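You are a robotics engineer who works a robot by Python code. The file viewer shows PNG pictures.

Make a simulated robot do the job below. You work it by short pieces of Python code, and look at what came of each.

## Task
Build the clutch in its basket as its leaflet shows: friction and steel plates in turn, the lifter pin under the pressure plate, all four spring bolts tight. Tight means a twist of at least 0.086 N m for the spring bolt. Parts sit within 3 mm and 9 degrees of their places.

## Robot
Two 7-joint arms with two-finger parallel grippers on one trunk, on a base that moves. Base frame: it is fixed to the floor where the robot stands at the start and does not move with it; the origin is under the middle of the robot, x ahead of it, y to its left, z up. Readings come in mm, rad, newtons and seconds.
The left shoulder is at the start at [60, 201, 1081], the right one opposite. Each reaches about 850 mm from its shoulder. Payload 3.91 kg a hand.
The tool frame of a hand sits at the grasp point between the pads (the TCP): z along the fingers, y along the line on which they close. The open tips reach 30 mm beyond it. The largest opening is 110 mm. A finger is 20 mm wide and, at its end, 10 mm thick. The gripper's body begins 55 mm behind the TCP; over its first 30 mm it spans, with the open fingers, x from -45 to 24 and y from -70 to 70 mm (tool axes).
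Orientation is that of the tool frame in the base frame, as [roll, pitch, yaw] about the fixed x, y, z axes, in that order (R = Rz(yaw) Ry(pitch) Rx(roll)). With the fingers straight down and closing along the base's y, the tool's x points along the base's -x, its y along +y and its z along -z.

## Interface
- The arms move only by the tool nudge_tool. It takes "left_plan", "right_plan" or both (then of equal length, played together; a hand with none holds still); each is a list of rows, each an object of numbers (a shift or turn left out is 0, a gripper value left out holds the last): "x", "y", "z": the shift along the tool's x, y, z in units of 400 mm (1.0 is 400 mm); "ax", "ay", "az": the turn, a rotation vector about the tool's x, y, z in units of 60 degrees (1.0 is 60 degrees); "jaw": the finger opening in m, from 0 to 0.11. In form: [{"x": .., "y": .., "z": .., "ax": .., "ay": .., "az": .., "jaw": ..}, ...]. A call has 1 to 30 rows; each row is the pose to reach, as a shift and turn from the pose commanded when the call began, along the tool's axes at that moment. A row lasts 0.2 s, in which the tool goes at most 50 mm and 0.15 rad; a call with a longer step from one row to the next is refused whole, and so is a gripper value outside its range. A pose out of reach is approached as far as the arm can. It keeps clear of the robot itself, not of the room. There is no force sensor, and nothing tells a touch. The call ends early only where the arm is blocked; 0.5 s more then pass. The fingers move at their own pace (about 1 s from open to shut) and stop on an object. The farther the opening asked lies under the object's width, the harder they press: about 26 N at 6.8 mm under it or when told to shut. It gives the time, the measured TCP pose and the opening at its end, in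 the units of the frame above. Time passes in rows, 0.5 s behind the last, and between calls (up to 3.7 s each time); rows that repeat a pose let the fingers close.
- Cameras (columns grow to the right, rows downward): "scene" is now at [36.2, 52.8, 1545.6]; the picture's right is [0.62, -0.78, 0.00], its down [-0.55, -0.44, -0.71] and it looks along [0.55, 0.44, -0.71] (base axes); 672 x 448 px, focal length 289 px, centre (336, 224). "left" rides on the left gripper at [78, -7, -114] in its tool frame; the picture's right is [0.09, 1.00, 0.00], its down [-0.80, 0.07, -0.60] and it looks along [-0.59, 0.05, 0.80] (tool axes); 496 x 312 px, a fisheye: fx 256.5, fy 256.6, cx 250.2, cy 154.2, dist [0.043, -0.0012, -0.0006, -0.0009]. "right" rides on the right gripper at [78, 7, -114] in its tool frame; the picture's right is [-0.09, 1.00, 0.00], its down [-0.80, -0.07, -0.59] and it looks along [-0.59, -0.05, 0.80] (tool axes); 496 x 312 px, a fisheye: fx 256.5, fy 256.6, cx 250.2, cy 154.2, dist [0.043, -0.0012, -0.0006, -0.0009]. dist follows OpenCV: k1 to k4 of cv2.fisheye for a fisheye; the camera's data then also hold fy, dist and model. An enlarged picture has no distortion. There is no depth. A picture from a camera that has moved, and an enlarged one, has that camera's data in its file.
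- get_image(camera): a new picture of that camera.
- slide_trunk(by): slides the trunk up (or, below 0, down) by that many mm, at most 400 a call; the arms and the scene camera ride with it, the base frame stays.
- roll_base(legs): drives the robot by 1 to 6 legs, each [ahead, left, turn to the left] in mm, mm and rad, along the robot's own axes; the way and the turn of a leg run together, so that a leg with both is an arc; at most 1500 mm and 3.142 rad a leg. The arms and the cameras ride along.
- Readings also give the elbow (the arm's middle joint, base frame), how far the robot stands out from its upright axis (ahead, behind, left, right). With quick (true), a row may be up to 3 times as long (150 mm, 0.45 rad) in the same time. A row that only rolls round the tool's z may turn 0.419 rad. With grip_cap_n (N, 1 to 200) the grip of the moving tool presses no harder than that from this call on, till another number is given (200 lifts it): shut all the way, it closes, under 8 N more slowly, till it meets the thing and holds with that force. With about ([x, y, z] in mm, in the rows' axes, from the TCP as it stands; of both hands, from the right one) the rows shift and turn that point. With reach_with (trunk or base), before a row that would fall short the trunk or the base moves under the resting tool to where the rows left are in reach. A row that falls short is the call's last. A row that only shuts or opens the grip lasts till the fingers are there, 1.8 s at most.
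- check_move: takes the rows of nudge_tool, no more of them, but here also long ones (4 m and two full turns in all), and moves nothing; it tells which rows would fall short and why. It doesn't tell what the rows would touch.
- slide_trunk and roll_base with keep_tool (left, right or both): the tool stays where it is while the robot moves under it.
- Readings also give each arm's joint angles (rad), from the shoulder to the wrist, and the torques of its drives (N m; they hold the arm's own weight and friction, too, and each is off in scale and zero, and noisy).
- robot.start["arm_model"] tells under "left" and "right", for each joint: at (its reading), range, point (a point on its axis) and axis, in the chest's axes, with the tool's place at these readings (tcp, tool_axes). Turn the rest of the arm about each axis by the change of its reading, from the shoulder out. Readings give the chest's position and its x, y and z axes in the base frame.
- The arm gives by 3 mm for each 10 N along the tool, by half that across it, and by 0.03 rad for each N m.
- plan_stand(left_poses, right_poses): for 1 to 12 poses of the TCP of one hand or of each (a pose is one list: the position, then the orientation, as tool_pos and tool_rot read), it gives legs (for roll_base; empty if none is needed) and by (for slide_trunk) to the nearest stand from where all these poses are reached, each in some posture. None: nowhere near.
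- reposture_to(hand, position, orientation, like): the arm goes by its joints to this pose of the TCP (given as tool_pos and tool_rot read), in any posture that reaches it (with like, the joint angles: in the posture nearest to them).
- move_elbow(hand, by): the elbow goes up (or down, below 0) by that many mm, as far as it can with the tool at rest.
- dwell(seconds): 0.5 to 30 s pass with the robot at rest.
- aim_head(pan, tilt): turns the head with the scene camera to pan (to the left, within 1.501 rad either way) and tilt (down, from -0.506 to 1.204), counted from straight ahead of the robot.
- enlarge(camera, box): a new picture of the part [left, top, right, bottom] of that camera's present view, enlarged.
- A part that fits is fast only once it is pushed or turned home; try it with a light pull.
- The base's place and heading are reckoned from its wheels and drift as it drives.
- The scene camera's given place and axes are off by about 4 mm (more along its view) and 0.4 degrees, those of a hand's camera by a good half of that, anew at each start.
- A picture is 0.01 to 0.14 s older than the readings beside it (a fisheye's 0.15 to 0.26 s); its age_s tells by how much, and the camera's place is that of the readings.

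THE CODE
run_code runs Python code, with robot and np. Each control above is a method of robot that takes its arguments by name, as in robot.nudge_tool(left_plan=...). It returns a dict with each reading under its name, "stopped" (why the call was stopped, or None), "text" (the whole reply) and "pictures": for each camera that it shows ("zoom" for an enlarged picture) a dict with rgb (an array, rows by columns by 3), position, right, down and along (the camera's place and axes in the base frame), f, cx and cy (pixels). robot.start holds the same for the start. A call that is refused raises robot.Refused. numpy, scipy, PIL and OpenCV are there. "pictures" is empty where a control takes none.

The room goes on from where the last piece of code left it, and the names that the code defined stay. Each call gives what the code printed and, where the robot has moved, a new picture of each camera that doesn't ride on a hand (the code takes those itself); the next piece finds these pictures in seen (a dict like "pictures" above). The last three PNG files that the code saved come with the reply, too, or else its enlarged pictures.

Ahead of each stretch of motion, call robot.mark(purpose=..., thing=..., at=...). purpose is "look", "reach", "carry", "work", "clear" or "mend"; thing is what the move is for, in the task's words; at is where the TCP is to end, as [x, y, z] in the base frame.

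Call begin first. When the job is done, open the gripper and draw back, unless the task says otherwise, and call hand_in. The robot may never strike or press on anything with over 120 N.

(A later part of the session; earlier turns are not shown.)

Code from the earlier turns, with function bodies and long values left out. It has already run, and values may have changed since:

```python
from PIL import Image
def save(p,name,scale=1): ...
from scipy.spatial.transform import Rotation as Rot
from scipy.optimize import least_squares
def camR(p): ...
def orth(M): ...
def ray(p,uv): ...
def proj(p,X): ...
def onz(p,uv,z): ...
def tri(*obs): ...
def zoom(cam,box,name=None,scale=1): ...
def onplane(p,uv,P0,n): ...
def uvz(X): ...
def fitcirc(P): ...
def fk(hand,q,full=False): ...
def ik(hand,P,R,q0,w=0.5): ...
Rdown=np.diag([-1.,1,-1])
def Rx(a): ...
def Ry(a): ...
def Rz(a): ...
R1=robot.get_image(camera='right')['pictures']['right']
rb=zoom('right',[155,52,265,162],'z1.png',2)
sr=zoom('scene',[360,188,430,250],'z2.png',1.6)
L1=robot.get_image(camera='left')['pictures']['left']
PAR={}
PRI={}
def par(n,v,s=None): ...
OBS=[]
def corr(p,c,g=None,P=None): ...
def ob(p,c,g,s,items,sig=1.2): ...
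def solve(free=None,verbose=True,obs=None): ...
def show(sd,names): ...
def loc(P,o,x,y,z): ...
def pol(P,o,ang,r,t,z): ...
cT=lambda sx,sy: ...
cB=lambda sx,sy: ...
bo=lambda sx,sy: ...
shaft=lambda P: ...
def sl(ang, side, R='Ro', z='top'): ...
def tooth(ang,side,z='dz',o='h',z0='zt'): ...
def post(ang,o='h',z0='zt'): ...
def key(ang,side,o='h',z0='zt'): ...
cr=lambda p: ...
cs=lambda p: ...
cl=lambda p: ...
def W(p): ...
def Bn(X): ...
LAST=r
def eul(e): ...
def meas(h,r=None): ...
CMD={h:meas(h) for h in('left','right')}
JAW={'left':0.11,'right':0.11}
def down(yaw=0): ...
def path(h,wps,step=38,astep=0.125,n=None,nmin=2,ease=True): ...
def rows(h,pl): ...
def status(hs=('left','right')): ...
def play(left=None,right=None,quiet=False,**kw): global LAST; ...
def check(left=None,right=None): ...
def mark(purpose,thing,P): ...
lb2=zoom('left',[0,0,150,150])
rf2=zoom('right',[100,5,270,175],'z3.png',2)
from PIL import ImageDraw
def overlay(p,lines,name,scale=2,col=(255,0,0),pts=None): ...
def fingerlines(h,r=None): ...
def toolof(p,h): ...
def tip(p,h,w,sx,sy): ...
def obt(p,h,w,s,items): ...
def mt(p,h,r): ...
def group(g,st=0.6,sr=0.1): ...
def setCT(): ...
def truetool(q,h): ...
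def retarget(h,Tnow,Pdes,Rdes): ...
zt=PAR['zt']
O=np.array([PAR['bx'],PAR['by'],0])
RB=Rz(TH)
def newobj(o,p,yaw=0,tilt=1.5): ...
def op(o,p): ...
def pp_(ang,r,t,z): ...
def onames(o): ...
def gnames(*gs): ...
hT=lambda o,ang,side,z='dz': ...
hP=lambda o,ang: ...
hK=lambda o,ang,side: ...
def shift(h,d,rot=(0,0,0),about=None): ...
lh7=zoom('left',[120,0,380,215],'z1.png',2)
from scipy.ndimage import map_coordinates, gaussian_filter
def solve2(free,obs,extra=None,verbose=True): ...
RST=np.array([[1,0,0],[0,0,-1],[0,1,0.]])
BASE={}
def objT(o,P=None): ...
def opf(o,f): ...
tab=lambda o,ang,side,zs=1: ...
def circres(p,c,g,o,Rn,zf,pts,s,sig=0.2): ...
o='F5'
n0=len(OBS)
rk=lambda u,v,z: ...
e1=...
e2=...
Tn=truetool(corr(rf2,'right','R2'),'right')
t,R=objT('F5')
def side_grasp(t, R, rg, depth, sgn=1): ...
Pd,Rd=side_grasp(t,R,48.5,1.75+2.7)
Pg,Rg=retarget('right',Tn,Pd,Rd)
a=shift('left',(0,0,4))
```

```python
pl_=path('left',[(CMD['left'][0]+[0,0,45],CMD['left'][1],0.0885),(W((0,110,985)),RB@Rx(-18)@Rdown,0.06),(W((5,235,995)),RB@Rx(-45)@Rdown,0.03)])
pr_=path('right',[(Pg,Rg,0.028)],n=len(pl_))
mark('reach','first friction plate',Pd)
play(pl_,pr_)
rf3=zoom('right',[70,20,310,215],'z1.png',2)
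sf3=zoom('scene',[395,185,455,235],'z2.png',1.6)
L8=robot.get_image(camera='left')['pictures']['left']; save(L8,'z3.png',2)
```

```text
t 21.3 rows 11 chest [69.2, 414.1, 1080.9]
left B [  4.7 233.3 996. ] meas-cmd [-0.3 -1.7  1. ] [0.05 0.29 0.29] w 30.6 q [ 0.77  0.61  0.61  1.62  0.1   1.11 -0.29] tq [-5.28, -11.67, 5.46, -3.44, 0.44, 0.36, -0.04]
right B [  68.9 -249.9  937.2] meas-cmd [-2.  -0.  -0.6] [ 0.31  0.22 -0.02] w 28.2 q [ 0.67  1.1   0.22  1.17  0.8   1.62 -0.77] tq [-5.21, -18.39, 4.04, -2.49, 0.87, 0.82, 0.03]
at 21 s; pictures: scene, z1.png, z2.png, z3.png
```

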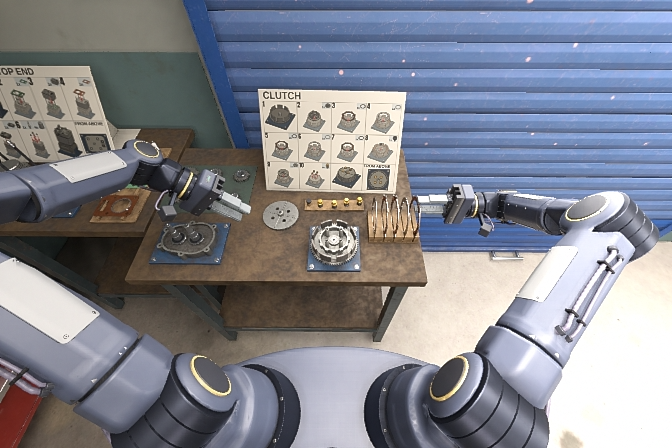

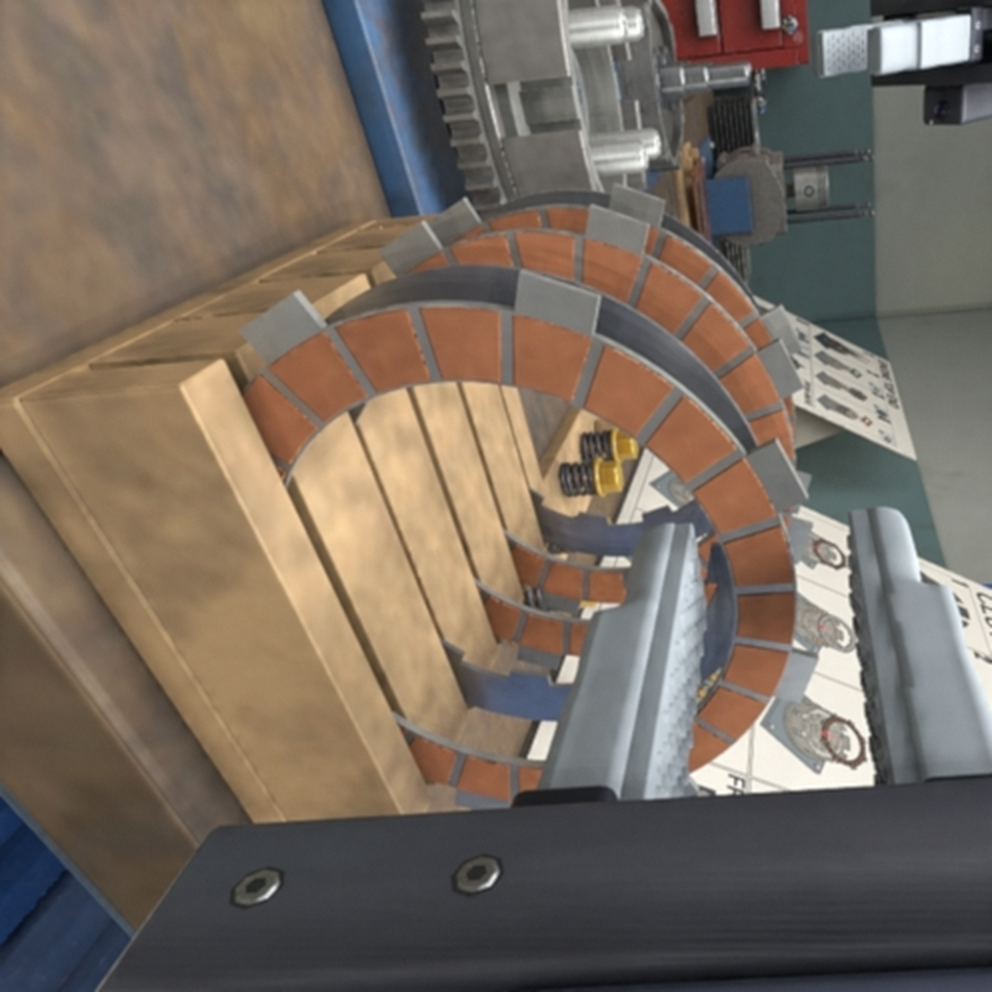

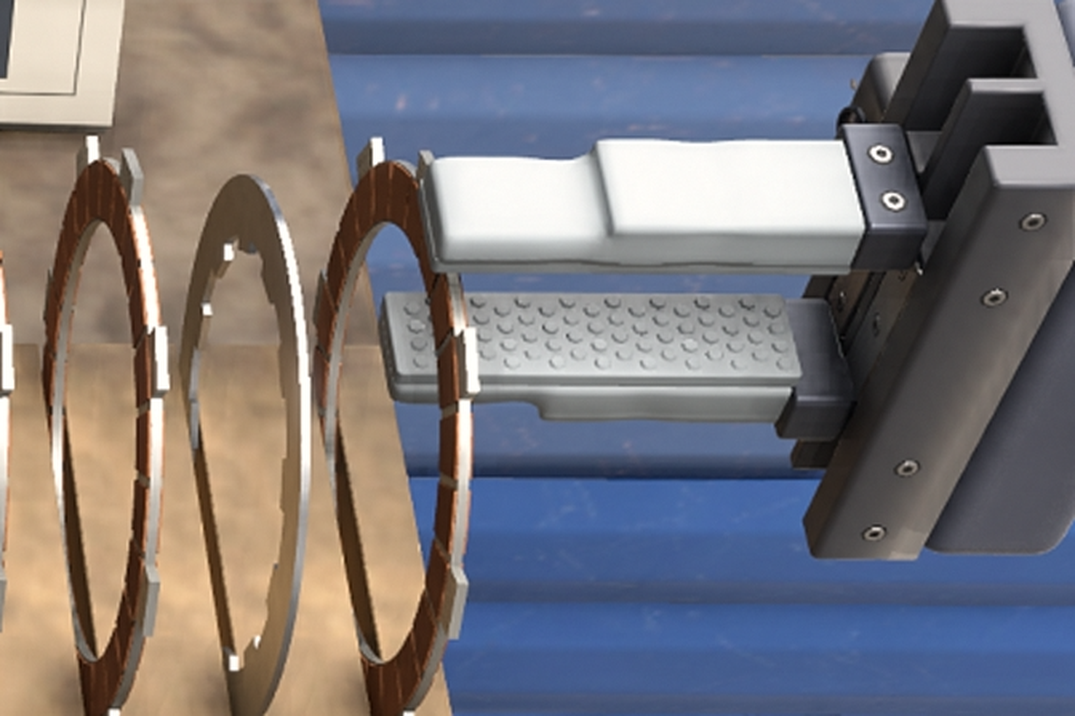

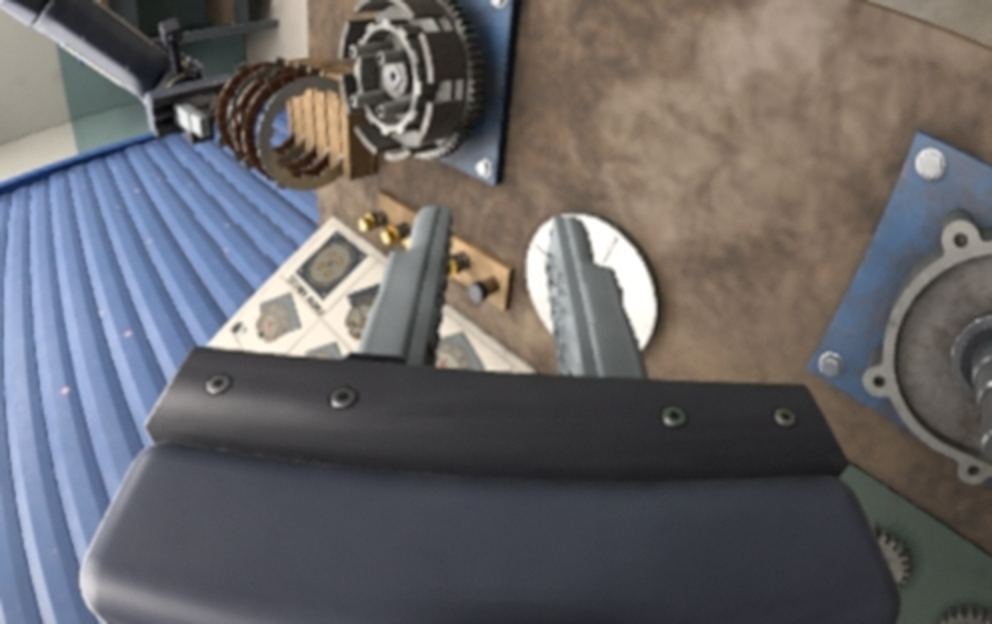

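```python
def arc(R,z,a0=0,a1=360,step=3,c=(0,0)):
    a=np.radians(np.arange(a0,a1,step)+step/2)
    return np.c_[c[0]+R*np.cos(a),c[1]+R*np.sin(a),np.full(len(a),z)],np.c_[-np.sin(a),np.cos(a),0*a]
def seg(a,b,n=4):
    a=np.array(a,float); b=np.array(b,float); s=np.linspace(0.2,0.8,n)[:,None]
    return a+(b-a)*s,np.tile((b-a)/np.linalg.norm(b-a),(n,1))
def cat(*es): return np.concatenate([e[0] for e in es]),np.concatenate([e[1] for e in es])
def fric_edges(z=None):
    z=PAR['fth']/2 if z is None else z; Ro,Ri,Rt,tw=[PAR[n] for n in('fRo','fRi','fRt','ftw')]; es=[arc(Ri,z,step=4)]
    for k in range(8):
        a=22.5+45*k; es.append(arc(Ro,z,a+8.5,a+36.5,4))
        es+= [seg(pp_(a,Rt,-tw,z),pp_(a,Rt,tw,z))]+[seg(pp_(a,Ro,s*tw,z),pp_(a,Rt,s*tw,z),3) for s in(1,-1)]
    return cat(*es)
def handboxes(w):
    w=w/2; B=[]
    for s in(1,-1):
        B.append(((-11,min(s*(w-.5),s*(w+11)),0),(11,max(s*(w-.5),s*(w+11)),31)))
        B.append(((-11.5,min(s*(w-.5),s*(w+16)),-60),(11.5,max(s*(w-.5),s*(w+16)),4)))
    B.append(((-45,-71,-125),(25,71,-54))); return B
CAMBOX=[((55,-28,-150),(110,28,-95)),((0,-12,-160),(80,12,-110))]
def occluded(cpos,X,T,boxes):
    P,R=T; o=R.T@(cpos-P); Xl=(X-P)@R; d=Xl-o; occ=np.zeros(len(X),bool)
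    for lo,hi in boxes:
        with np.errstate(divide='ignore',invalid='ignore'):
            t1=(np.array(lo)-o)/d; t2=(np.array(hi)-o)/d
        tn=np.minimum(t1,t2).max(1); tf=np.maximum(t1,t2).min(1); occ|=(tn<tf)&(tn<1)&(tf>0)
    return occ
def world(o,pts,P=None):
    if o is None: return O+(pts+[0,0,zt])@RB.T
    t,R=objT(o,P); return t+pts@R.T
def edgefit(views,free,wins=(8,5,3,2),names=None,extra=None,obs=(),minmag=4,verbose=True):
    """views: (pic,cam,group,[(obj,(pts,tans))],visible(Xworld,campos,obj)->bool)"""
    ims=[gaussian_filter(v[0]['rgb'].astype(float),(0.7,0.7,0)) for v in views]
    for v in views:
        if v[2]: group(v[2],1.5,0.12)
    for w in wins:
        data=[]
        for (p,c,g,es,vis),im in zip(views,ims):
            q=corr(p,c,g); H,Wd=im.shape[:2]
            for o,(pts,tan) in es:
                X=world(o,pts); uv=proj(q,X); t2=proj(q,world(o,pts+0.1*tan))-uv; t2/=np.linalg.norm(t2,axis=1)[:,None]+1e-12; n=np.c_[-t2[:,1],t2[:,0]]
                ok=(uv[:,0]>w+2)&(uv[:,0]<Wd-w-2)&(uv[:,1]>w+2)&(uv[:,1]<H-w-2)
                if vis: ok&=vis(X,q['position'],o)
                if not ok.any(): continue
                pts_,uv,n,t2=pts[ok],uv[ok],n[ok],t2[ok]
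                s=np.arange(-w-1,w+1.01,0.25); prof=0
                for dt in(-1.5,0,1.5):
                    S=uv[:,None]+n[:,None]*s[None,:,None]+dt*t2[:,None]-0.5
                    prof=prof+np.stack([map_coordinates(im[...,k],[S[...,1],S[...,0]],order=1,mode='nearest') for k in range(3)],-1)/3
                gr=np.linalg.norm(prof[:,8:]-prof[:,:-8],axis=2)/2; ss=s[4:-4]
                sc=gr*np.exp(-0.5*(ss/(w*0.9))**2)
                loc_=np.zeros_like(gr,bool); loc_[:,1:-1]=(gr[:,1:-1]>=gr[:,2:])&(gr[:,1:-1]>=gr[:,:-2])
                i=(sc*loc_).argmax(1); ar=np.arange(len(i)); good=loc_[ar,i]&(gr[ar,i]>minmag)
                data.append((p,c,g,o,pts_[good],(uv+n*ss[i][:,None])[good],n[good]))
        x0=np.array([PAR[n] for n in free])
        def res(x,only=False):
            P=dict(PAR); P.update(zip(free,x))
            out=[((proj(corr(p,c,g,P),world(o,pts,P))-uv)*n).sum(1)/0.6 if len(pts) else np.zeros(0) for p,c,g,o,pts,uv,n in data]
            if only: return out
            for p,c,g,fs,uv,sg in obs: out.append(((proj(corr(p,c,g,P),np.array([f(P) for f in fs]))-uv)/sg).ravel())
            if extra: out.append(extra(P))
            out.append(np.array([(P[n]-PRI[n][0])/PRI[n][1] for n in free if n in PRI])); return np.concatenate(out)
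        s=least_squares(res,x0,loss='soft_l1' if w>4 else 'cauchy',f_scale=1.2,x_scale='jac'); PAR.update(zip(free,map(float,s.x)))
    sd=dict(zip(free,np.sqrt(np.diag(np.linalg.pinv(s.jac.T@s.jac)))))
    if verbose:
        print('; '.join(f'{d[2]}/{d[3]} n={len(r)} med={np.median(np.abs(r))*0.6 if len(r) else 0:.2f}px' for d,r in zip(data,res(s.x,True))))
        show(sd,[n for n in free if n[-2:] not in('t0','t1','t2','r0','r1','r2')])
    if names:
        for (p,c,g,es,vis),nm in zip(views,names):
            if not nm: continue
            sc=2 if p['rgb'].shape[1]<600 else 1.6; q=corr(p,c,g)
            im=Image.fromarray(p['rgb']).resize((int(p['rgb'].shape[1]*sc),int(p['rgb'].shape[0]*sc)),Image.LANCZOS); dr=ImageDraw.Draw(im)
            for o,(pts,tan) in es:
                X=world(o,pts); ok=vis(X,q['position'],o) if vis else np.ones(len(X),bool)
                for x in proj(q,X)[ok]*sc: dr.ellipse([x[0]-1.2,x[1]-1.2,x[0]+1.2,x[1]+1.2],fill=(255,0,0) if o is None else (0,255,0))
            im.save(nm)
    return sd
def seeT(p,h,g=None): return truetool(corr(p,h,g),h)
def vis_hand(p,h,w,more=None):
    T=seeT(p,h); B=handboxes(w); c0=corr(p,h)['position']
    def f(X,c,o):
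        ok=~occluded(c0,X+(c0-c),T,B)
        return ok if more is None else ok&more(X,c,o)
    return f
def intool(o,T):
    t,R=objT(o); return T[1].T@(t-T[0]),T[1].T@R
aboverack=lambda X,c,o:X[:,2]>zt+34
group('R3',2,0.12)
obs3=[]; n0=len(OBS)
ob(rf3,'right','R3',2,[(tab('F5',202.5,1),(240,333)),(tab('F5',202.5,-1),(299,289)),(tab('F5',157.5,1),(520,270)),(tab('F5',157.5,-1),(600,295)),(tab('F5',112.5,1),(777,438)),(tab('F5',112.5,-1),(808,496))],sig=1.5)
solve2(gnames('R3'),OBS[n0:])
edgefit([(rf3,'right','R3',[('F5',fric_edges())],vis_hand(rf3,'right',28,aboverack))],onames('F5')[3:]+gnames('R3')[:3],wins=(4,3,2),names=['z1.png'],obs=OBS[n0:])
T=seeT(rf3,'right','R3'); p_,R_=intool('F5',T); print(p_,np.degrees(Rot.from_matrix(R_@np.diag([-1,1,-1])).as_rotvec()), Bn(T[0]))
q=corr(sf3,'scene','S1'); P,R=T; w=14.1
fl_=[[P+R@np.array(p) for p in [(10,s*w,0),(10,s*w,30),(-10,s*w,30),(-10,s*w,0)]] for s in(1,-1)]
overlay(q,fl_,'z2.png',1.6,pts=world('F5',fric_edges()[0]));
```

```text
rms 0.96 max 1.9 at 1
R3_t0=1.70±0.34, R3_t1=-2.75±0.34, R3_t2=2.48±0.41, R3_r0=-0.02±0.12, R3_r1=0.02±0.12, R3_r2=-0.04±0.11
R3/F5 n=101 med=0.57px
F5_rx=0.03±0.18, F5_ry=-0.91±0.17, F5_a=0.06±0.10
[ -0.552 -50.123  24.718] [-1.11  -0.029 -0.162] [  68.601 -246.669  937.939]
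at 21 s; pictures: z1.png, z2.png
```

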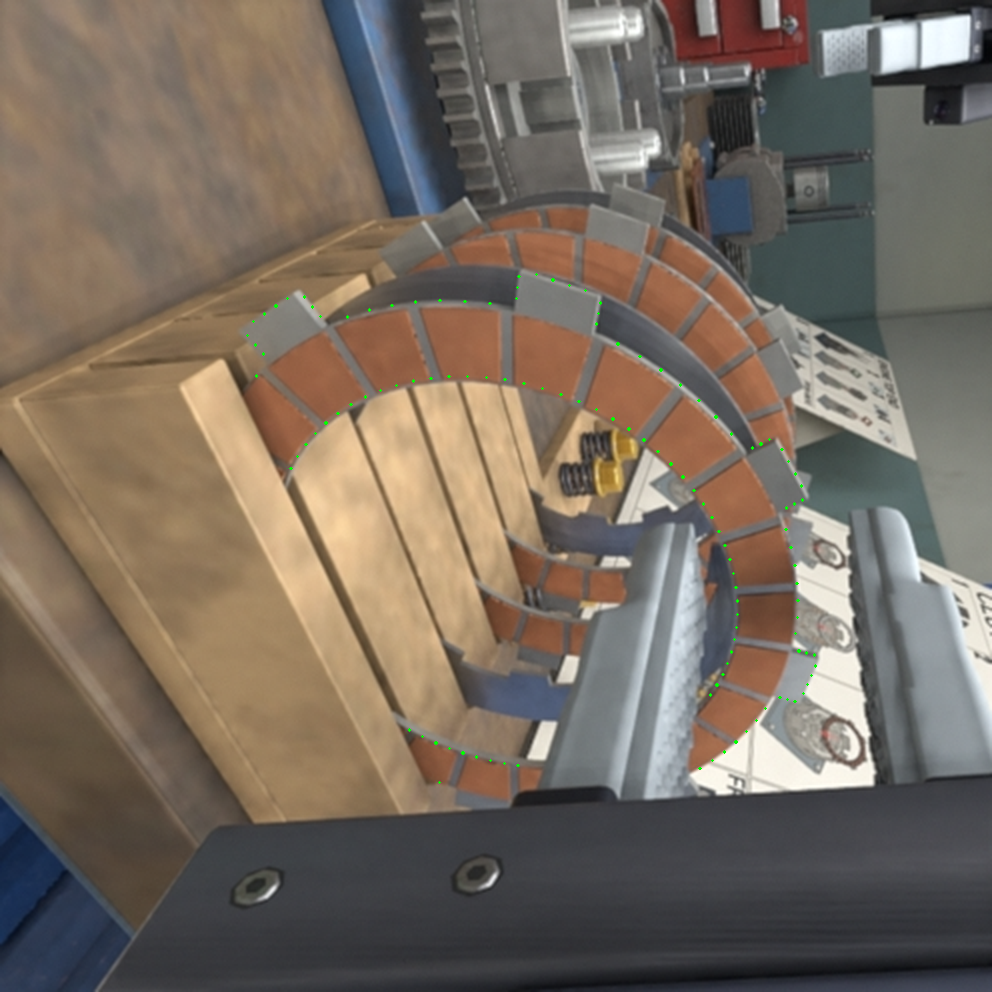

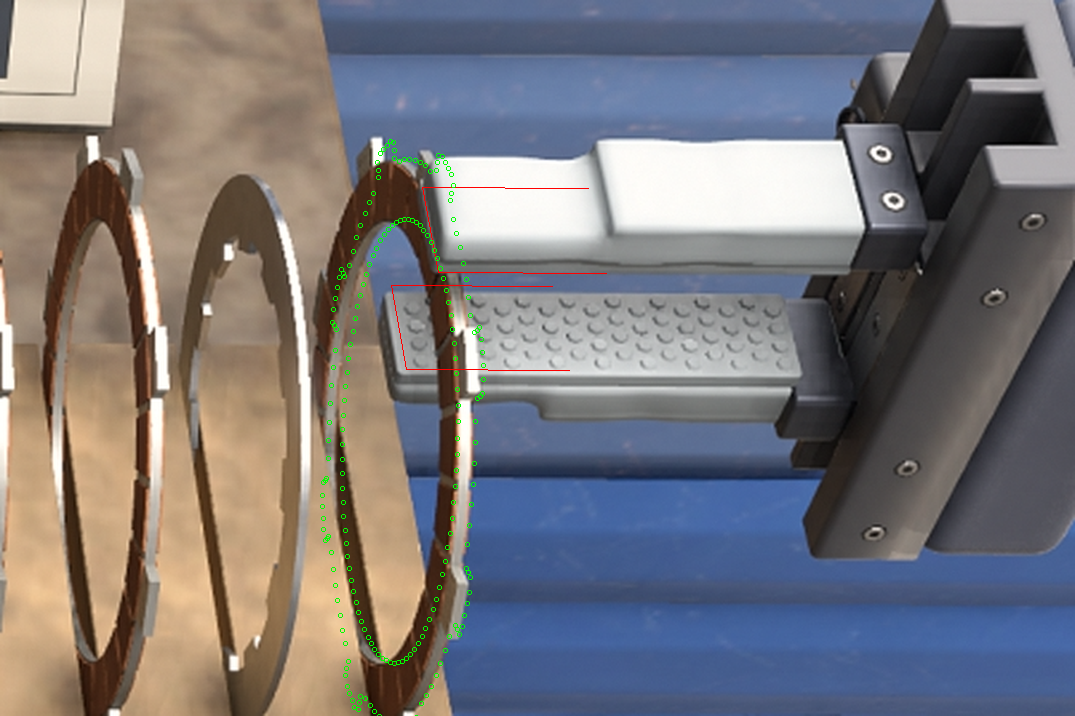

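```python
a=shift('right',(0.4,-1.5,-1.2),(0.5,0,0))
play(right=[(*a,0.022),(*a,0.004)])
rf4=zoom('right',[70,20,310,215],'z1.png',2)
sf4=zoom('scene',[395,185,455,235],'z2.png',1.6)
```

```text
t 21.9 rows 2 chest [69.2, 414.1, 1080.9]
right B [  70.2 -250.8  936.4] meas-cmd [-1.1  0.6 -0.2] [ 0.27  0.32 -0.02] w 10.5 q [ 0.68  1.11  0.22  1.16  0.8   1.63 -0.77] tq [-5.16, -18.72, 4.22, -2.44, 0.94, 0.88, 0.02]
at 22 s; pictures: scene, z1.png, z2.png
```

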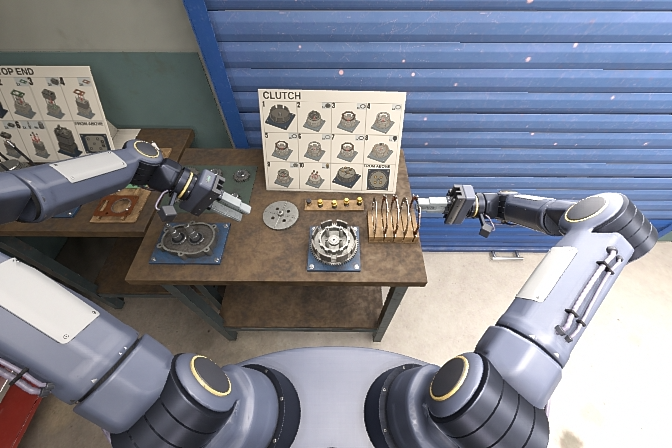

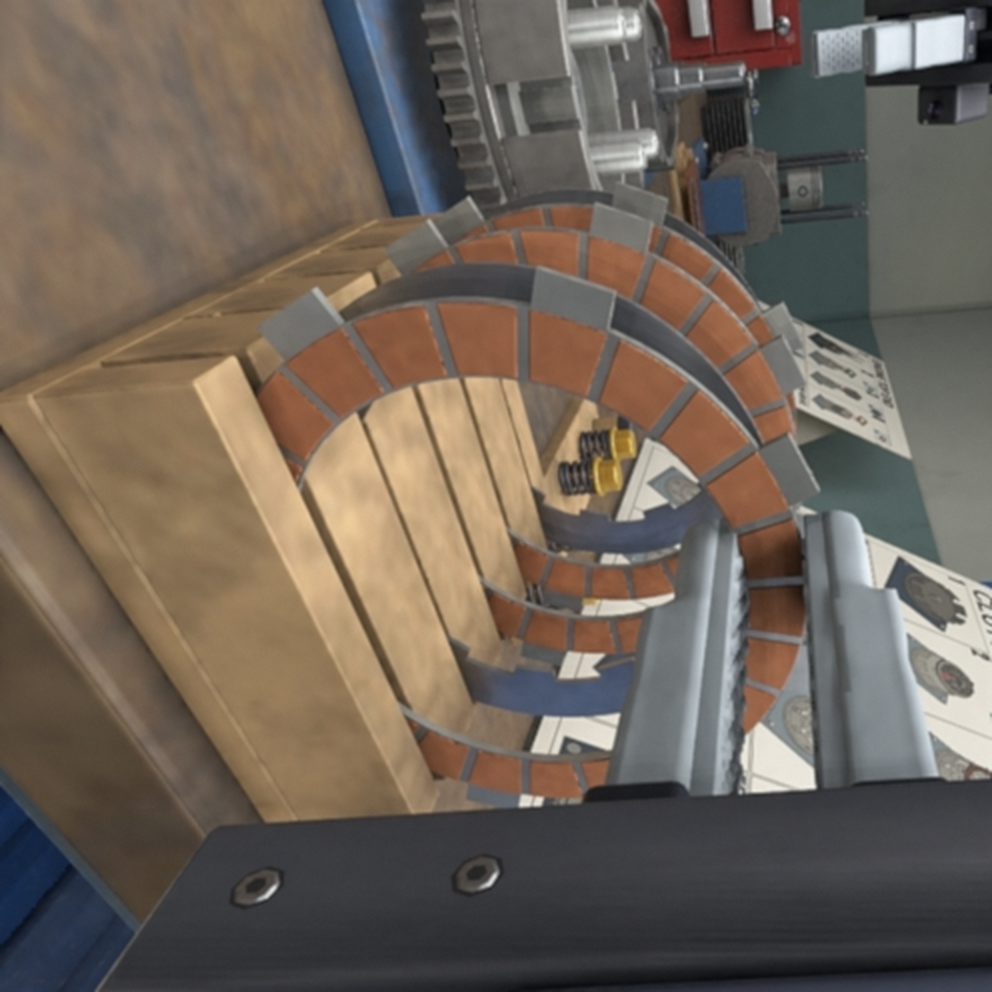

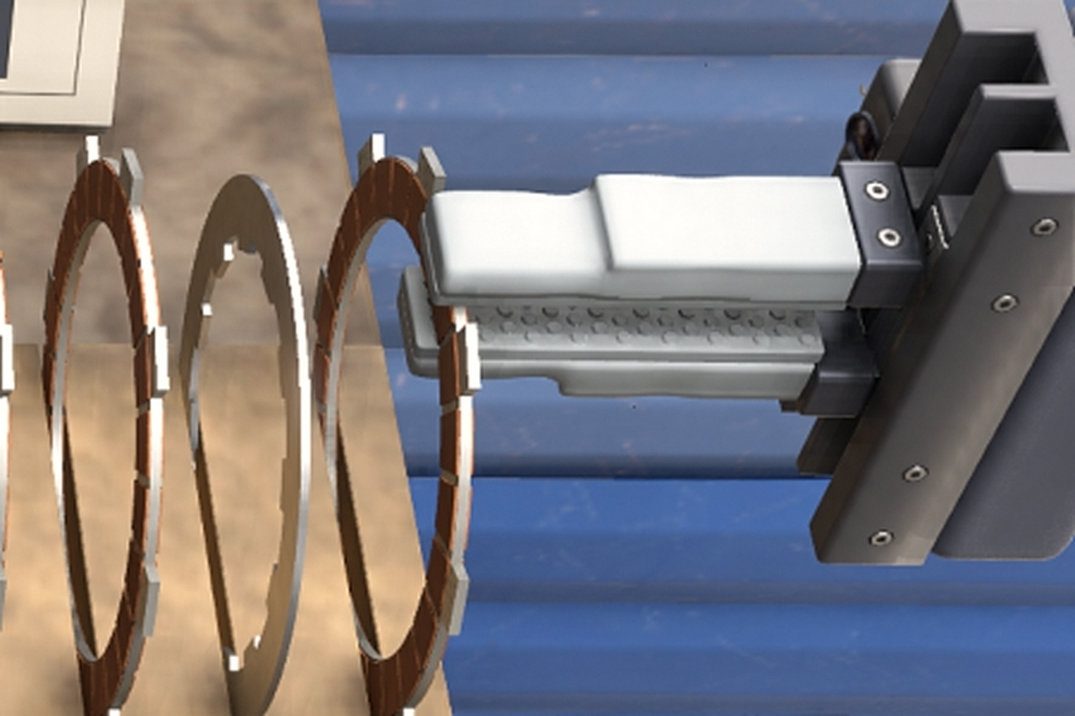

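```python
def carry_plate(yaw,ctr,ztip=75):
    P0,R0=CMD['right']; b=Bn(P0); Rf=down(yaw)
    Pf=W((0,0,zt+ztip+30))-Rf@np.array([ctr[0],ctr[1],0]); bf=Bn(Pf)
    return [(P0+[0,0,18],R0),(P0+[0,0,42],R0),(W((62,b[1]+12,1008)),RB@Rx(50)@Rdown),(W((35,max(-130,b[1]+70),1018)),RB@Rz(yaw*0.4)@Rx(12)@Rdown),(W((bf[0]+8,bf[1]-25,998)),down(yaw*0.9)),(W((bf[0],bf[1],955)),Rf),(Pf,Rf)]
def clearance(pl,ctr,h='right',vmin=-215):
    ring=arc(60,0,step=10)[0]+ctr; m=[]
    for P,R,j in pl:
        X=np.array([Bn(x) for x in P+np.r_[ring,[[0,-16,30],[0,16,30]]]@R.T]); d=1e3
        for v in(-111,-139,-167,-195):
            if v<vmin: continue
            rr=np.hypot(X[:,0]-69.5,X[:,2]-zt-65); d=min(d,np.hypot(np.maximum(rr-60,0),X[:,1]-v).min())
        m.append(round(d))
    return m
pr_=path('right',carry_plate(22.5,(0,-48.3)),step=34)
print(len(pr_),clearance(pr_,np.array([0,-48.3,25.5]))); check(right=pr_)
```

```text
22 [27, 29, 34, 38, 40, 42, 42, 43, 41, 37, 36, 36, 32, 30, 28, 31, 30, 37, 48, 54, 52, 52]
right 22 every row is in reach
at 22 s; pictures: scene
```

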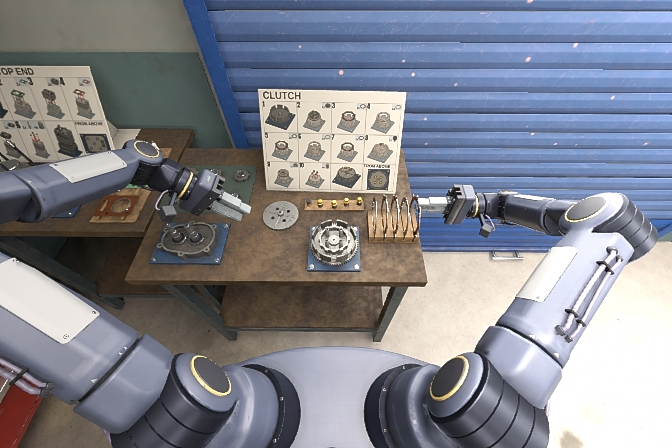

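```python
mark('carry','first friction plate',pr_[-1][0]-[0,0,14])
play(right=pr_)
ra=zoom('right',[60,0,320,215],'z1.png',2)
sa=zoom('scene',[295,205,375,275],'z2.png',1.6)
la=zoom('left',[155,0,265,100],'z3.png',2)
```

```text
t 27.4 rows 22 chest [68.4, 415.6, 1080.7]
right B [-18.6  43.6 929.2] meas-cmd [-0.1 -1.   1.8] [0.45 0.06 0.07] w 10.4 q [-0.65  0.88 -0.11  1.6  -0.27  0.87  0.39] tq [-4.34, -15.24, 1.88, -4.51, -0.01, 0.06, -0.02]
at 27 s; pictures: scene, z1.png, z2.png, z3.png
```

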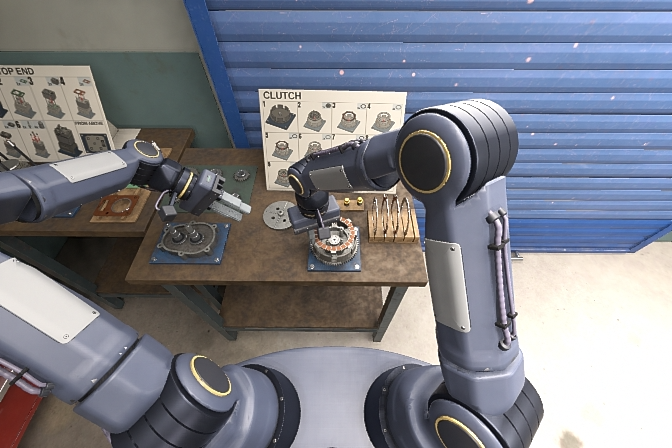

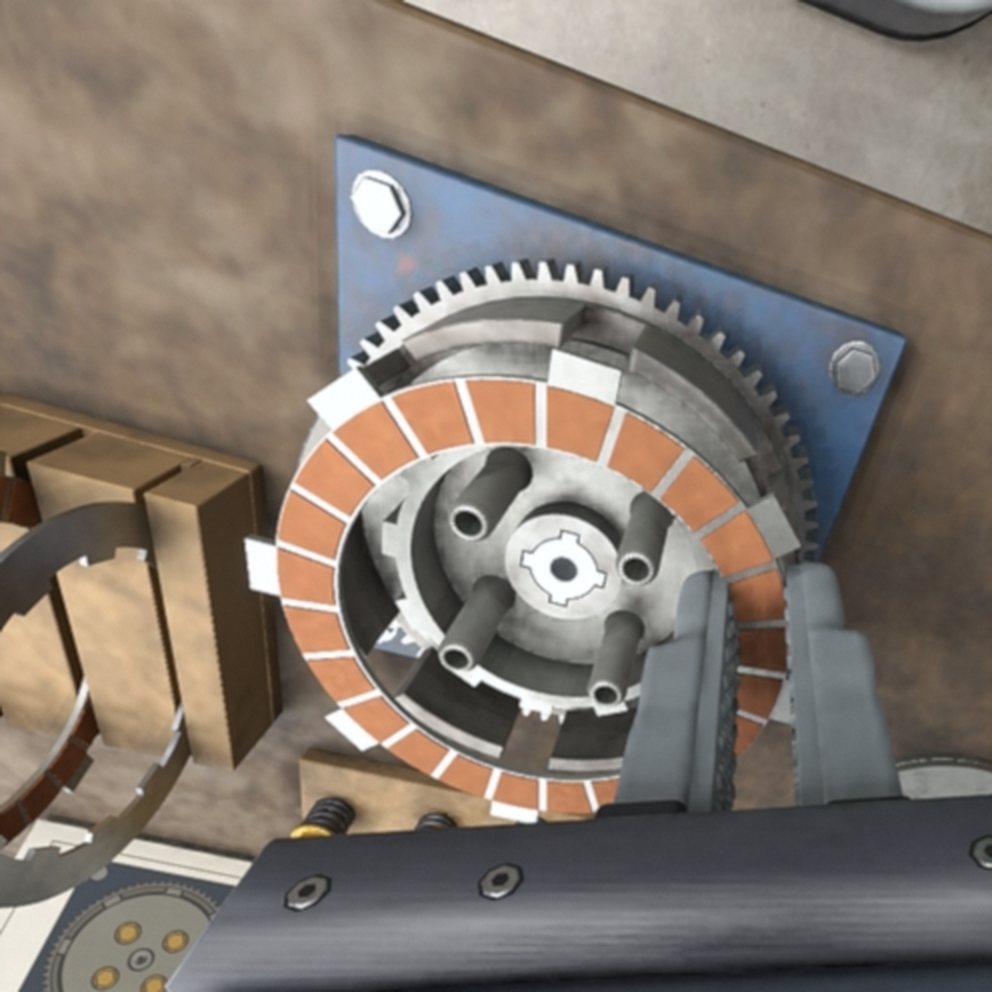

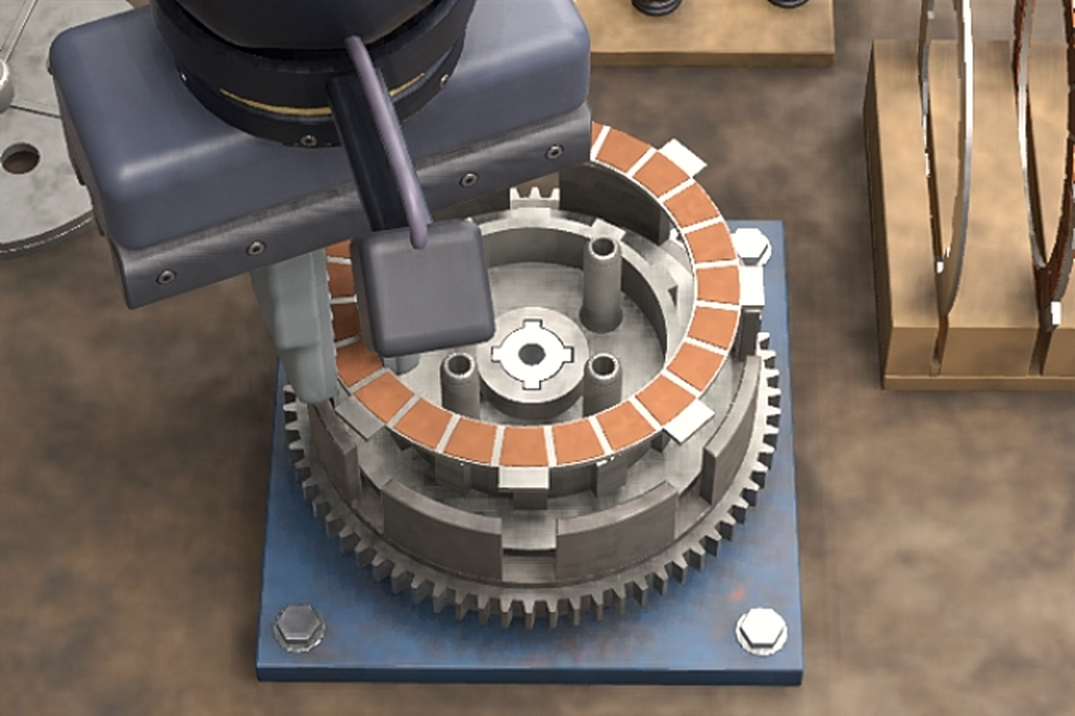

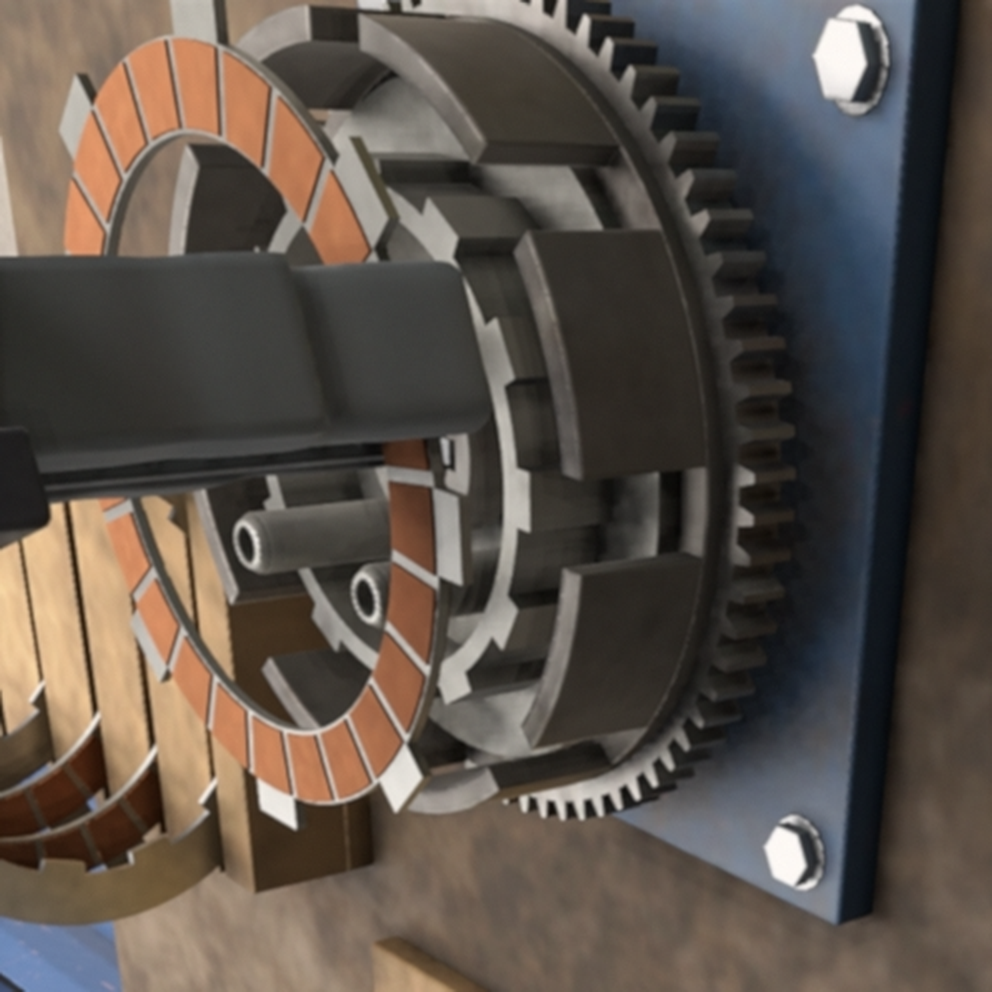

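```python
PAR['fth']=2.4
o='A1'; newobj(o,(0,0,80),-22.5,3); newobj('HB',(0,0,36),0,0.3); n0=len(OBS)
tb=lambda o,ang,side:tab(o,ang+22.5,side)
for g in('Ra','Sa','La'): group(g,1.5,0.12)
ob(ra,'right','Ra',2,[(cT(-1,-1),(336,136)),(cT(-1,1),(906,342)),(bo(-1,-1),(376,203)),(bo(-1,1),(855,367)),(shaft,(563,570)),(hP('HB',225),(467,521)),(hP('HB',135),(636,568)),(hP('HB',315),(457,657)),(hP('HB',45),(605,692)),
 (sl(180,1),(562,322)),(sl(180,1,'Ri'),(558,346)),(sl(225,-1),(400,345)),(sl(225,-1,'Ri'),(413,360)),(sl(0,1),(550,770)),(sl(0,-1),(497,757)),
 (tb(o,180,1),(553,349)),(tb(o,180,-1),(621,370)),(tb(o,225,1),(307,399)),(tb(o,225,-1),(353,368)),(tb(o,270,-1),(246,538)),(tb(o,270,1),(249,590)),(tb(o,315,-1),(326,719)),(tb(o,315,1),(361,751)),(tb(o,0,-1),(491,814)),(tb(o,0,1),(535,823)),(tb(o,135,1),(770,493)),(tb(o,135,-1),(799,546))])
ob(sa,'scene','Sa',1.6,[(cT(-1,1),(257,666)),(cT(-1,-1),(803,670)),(cB(-1,1),(258,681)),(cB(-1,-1),(802,685)),(cT(1,-1),(783,221)),(bo(-1,1),(298,623)),(bo(-1,-1),(762,627)),(shaft,(532,354)),
 (hP('HB',135),(459,364)),(hP('HB',225),(603,365)),(hP('HB',315),(602,246)),(sl(180,-1),(501,532)),(sl(180,-1,'Ri'),(501,519)),(sl(180,1),(556,533)),(sl(180,1,'Ri'),(556,520)),(sl(225,-1),(677,492)),
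 (tb(o,180,-1),(498,487)),(tb(o,180,1),(549,488)),(tb(o,225,-1),(680,442)),(tb(o,225,1),(715,413)),(tb(o,270,-1),(765,306)),(tb(o,270,1),(763,265)),(tb(o,315,-1),(707,165)),(tb(o,315,1),(673,138)),(tb(o,135,-1),(334,410)),(tb(o,135,1),(367,439))])
ob(la,'left','La',2,[(cT(1,1),(837,924)),(cB(1,1),(872,914)),(bo(-1,1),(838,61)),(bo(1,1),(785,855)),(sl(135,1),(485,148)),(sl(135,1,'Ri'),(473,165)),(sl(135,-1),(531,231)),(sl(135,-1,'Ri'),(514,251)),(sl(90,1),(581,479)),(sl(90,1,'Ri'),(563,476)),(sl(90,-1),(581,567)),(sl(90,-1,'Ri'),(563,571)),(sl(45,1),(538,747)),(sl(45,1,'Ri'),(523,736)),
 (hP('HB',315),(246,543)),(hP('HB',45),(367,597)),
 (tb(o,135,1),(355,137)),(tb(o,135,-1),(391,219)),(tb(o,90,1),(461,496)),(tb(o,90,-1),(463,586)),(tb(o,45,1),(424,775)),(tb(o,45,-1),(398,814)),(tb(o,0,1),(295,829)),(tb(o,0,-1),(259,806)),(tb(o,225,-1),(78,74)),(tb(o,225,1),(59,132)),(tb(o,315,-1),(131,620)),(tb(o,315,1),(162,680))])
sd=solve(onames(o)+onames('HB')+gnames('Ra','Sa','La')+['fRt','ftw'],obs=OBS[n0:]); show(sd,list(sd))
T=seeT(ra,'right','Ra'); p_,R_=intool(o,T); print('in tool',p_,np.degrees(Rot.from_matrix(R_@np.diag([-1,1,-1])).as_rotvec()),'tool',Bn(T[0]),np.degrees(Rot.from_matrix(RB.T@T[1]@Rdown.T).as_rotvec()))
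```

```text
Ra 27 rms 1.39 max 3.6 at 11
Sa 26 rms 0.91 max 1.8 at 10
La 28 rms 2.06 max 8.2 at 13
A1_x=-0.84±0.09, A1_y=1.80±0.12, A1_z=81.18±0.14, A1_rx=0.24±0.12, A1_ry=0.95±0.11, A1_a=-22.39±0.07, HB_x=0.31±0.25, HB_y=-0.23±0.23, HB_z=35.61±0.23, HB_rx=-0.16±0.26, HB_ry=0.09±0.27, HB_a=-0.08±0.26, Ra_t0=2.83±0.32, Ra_t1=-0.61±0.28, Ra_t2=-0.04±0.25, Ra_r0=-0.02±0.08, Ra_r1=-0.06±0.09, Ra_r2=-0.05±0.07, Sa_t0=-0.55±0.98, Sa_t1=2.27±1.12, Sa_t2=1.61±0.84, Sa_r0=-0.11±0.08, Sa_r1=-0.04±0.07, Sa_r2=0.07±0.06, La_t0=-0.24±0.54, La_t1=-0.56±0.50, La_t2=-0.67±0.35, La_r0=0.02±0.08, La_r1=0.09±0.08, La_r2=-0.01±0.06, fRt=59.95±0.08, ftw=6.02±0.05
in tool [ -0.696 -48.689  26.283] [ 0.102  0.988 44.873] tool [-20.107  46.362 930.128] [ 0.336 -0.082 22.485]
at 27 s; pictures: none, as the robot has not moved
```

```python
def bring(h,o,pos,tilt=(0,0),yaw=None):
    """commanded pose that takes the held object o to the bench pose given"""
    t,R=objT(o); yaw=PAR[o+'_a'] if yaw is None else yaw
    Rd=RB@Rot.from_rotvec(np.radians([tilt[0],tilt[1],0])).as_matrix()@Rz(yaw); td=W((pos[0],pos[1],zt+pos[2]))
    D=Rd@R.T; P,Rc=CMD[h]
    return td+D@(P-t),D@Rc
a=bring('right','A1',(0.1,-0.1,70),(1.85,0.77),-22.5); b=bring('right','A1',(0.1,-0.1,63.0),(1.85,0.77),-22.5)
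print(Bn(b[0])-Bn(CMD['right'][0]))
play(right=[(*a,JAW['right']),(*b,JAW['right'])])
rb_=zoom('right',[60,0,320,215],'z1.png',2)
sb_=zoom('scene',[295,205,375,275],'z2.png',1.6)
lb_=zoom('left',[155,0,265,100],'z3.png',2)
```

```text
[  0.956  -2.542 -17.045]
t 28.1 rows 2 chest [68.4, 415.7, 1080.7]
right B [-18.3  41.3 911.4] meas-cmd [-0.8 -0.8  1. ] [-0.02  0.33 -0.3 ] w 10.4 q [-0.62  0.91 -0.1   1.62 -0.26  0.8   0.38] tq [-4.28, -15.52, 1.65, -3.92, -0.06, -0.05, -0.01]
at 28 s; pictures: scene, z1.png, z2.png, z3.png
```

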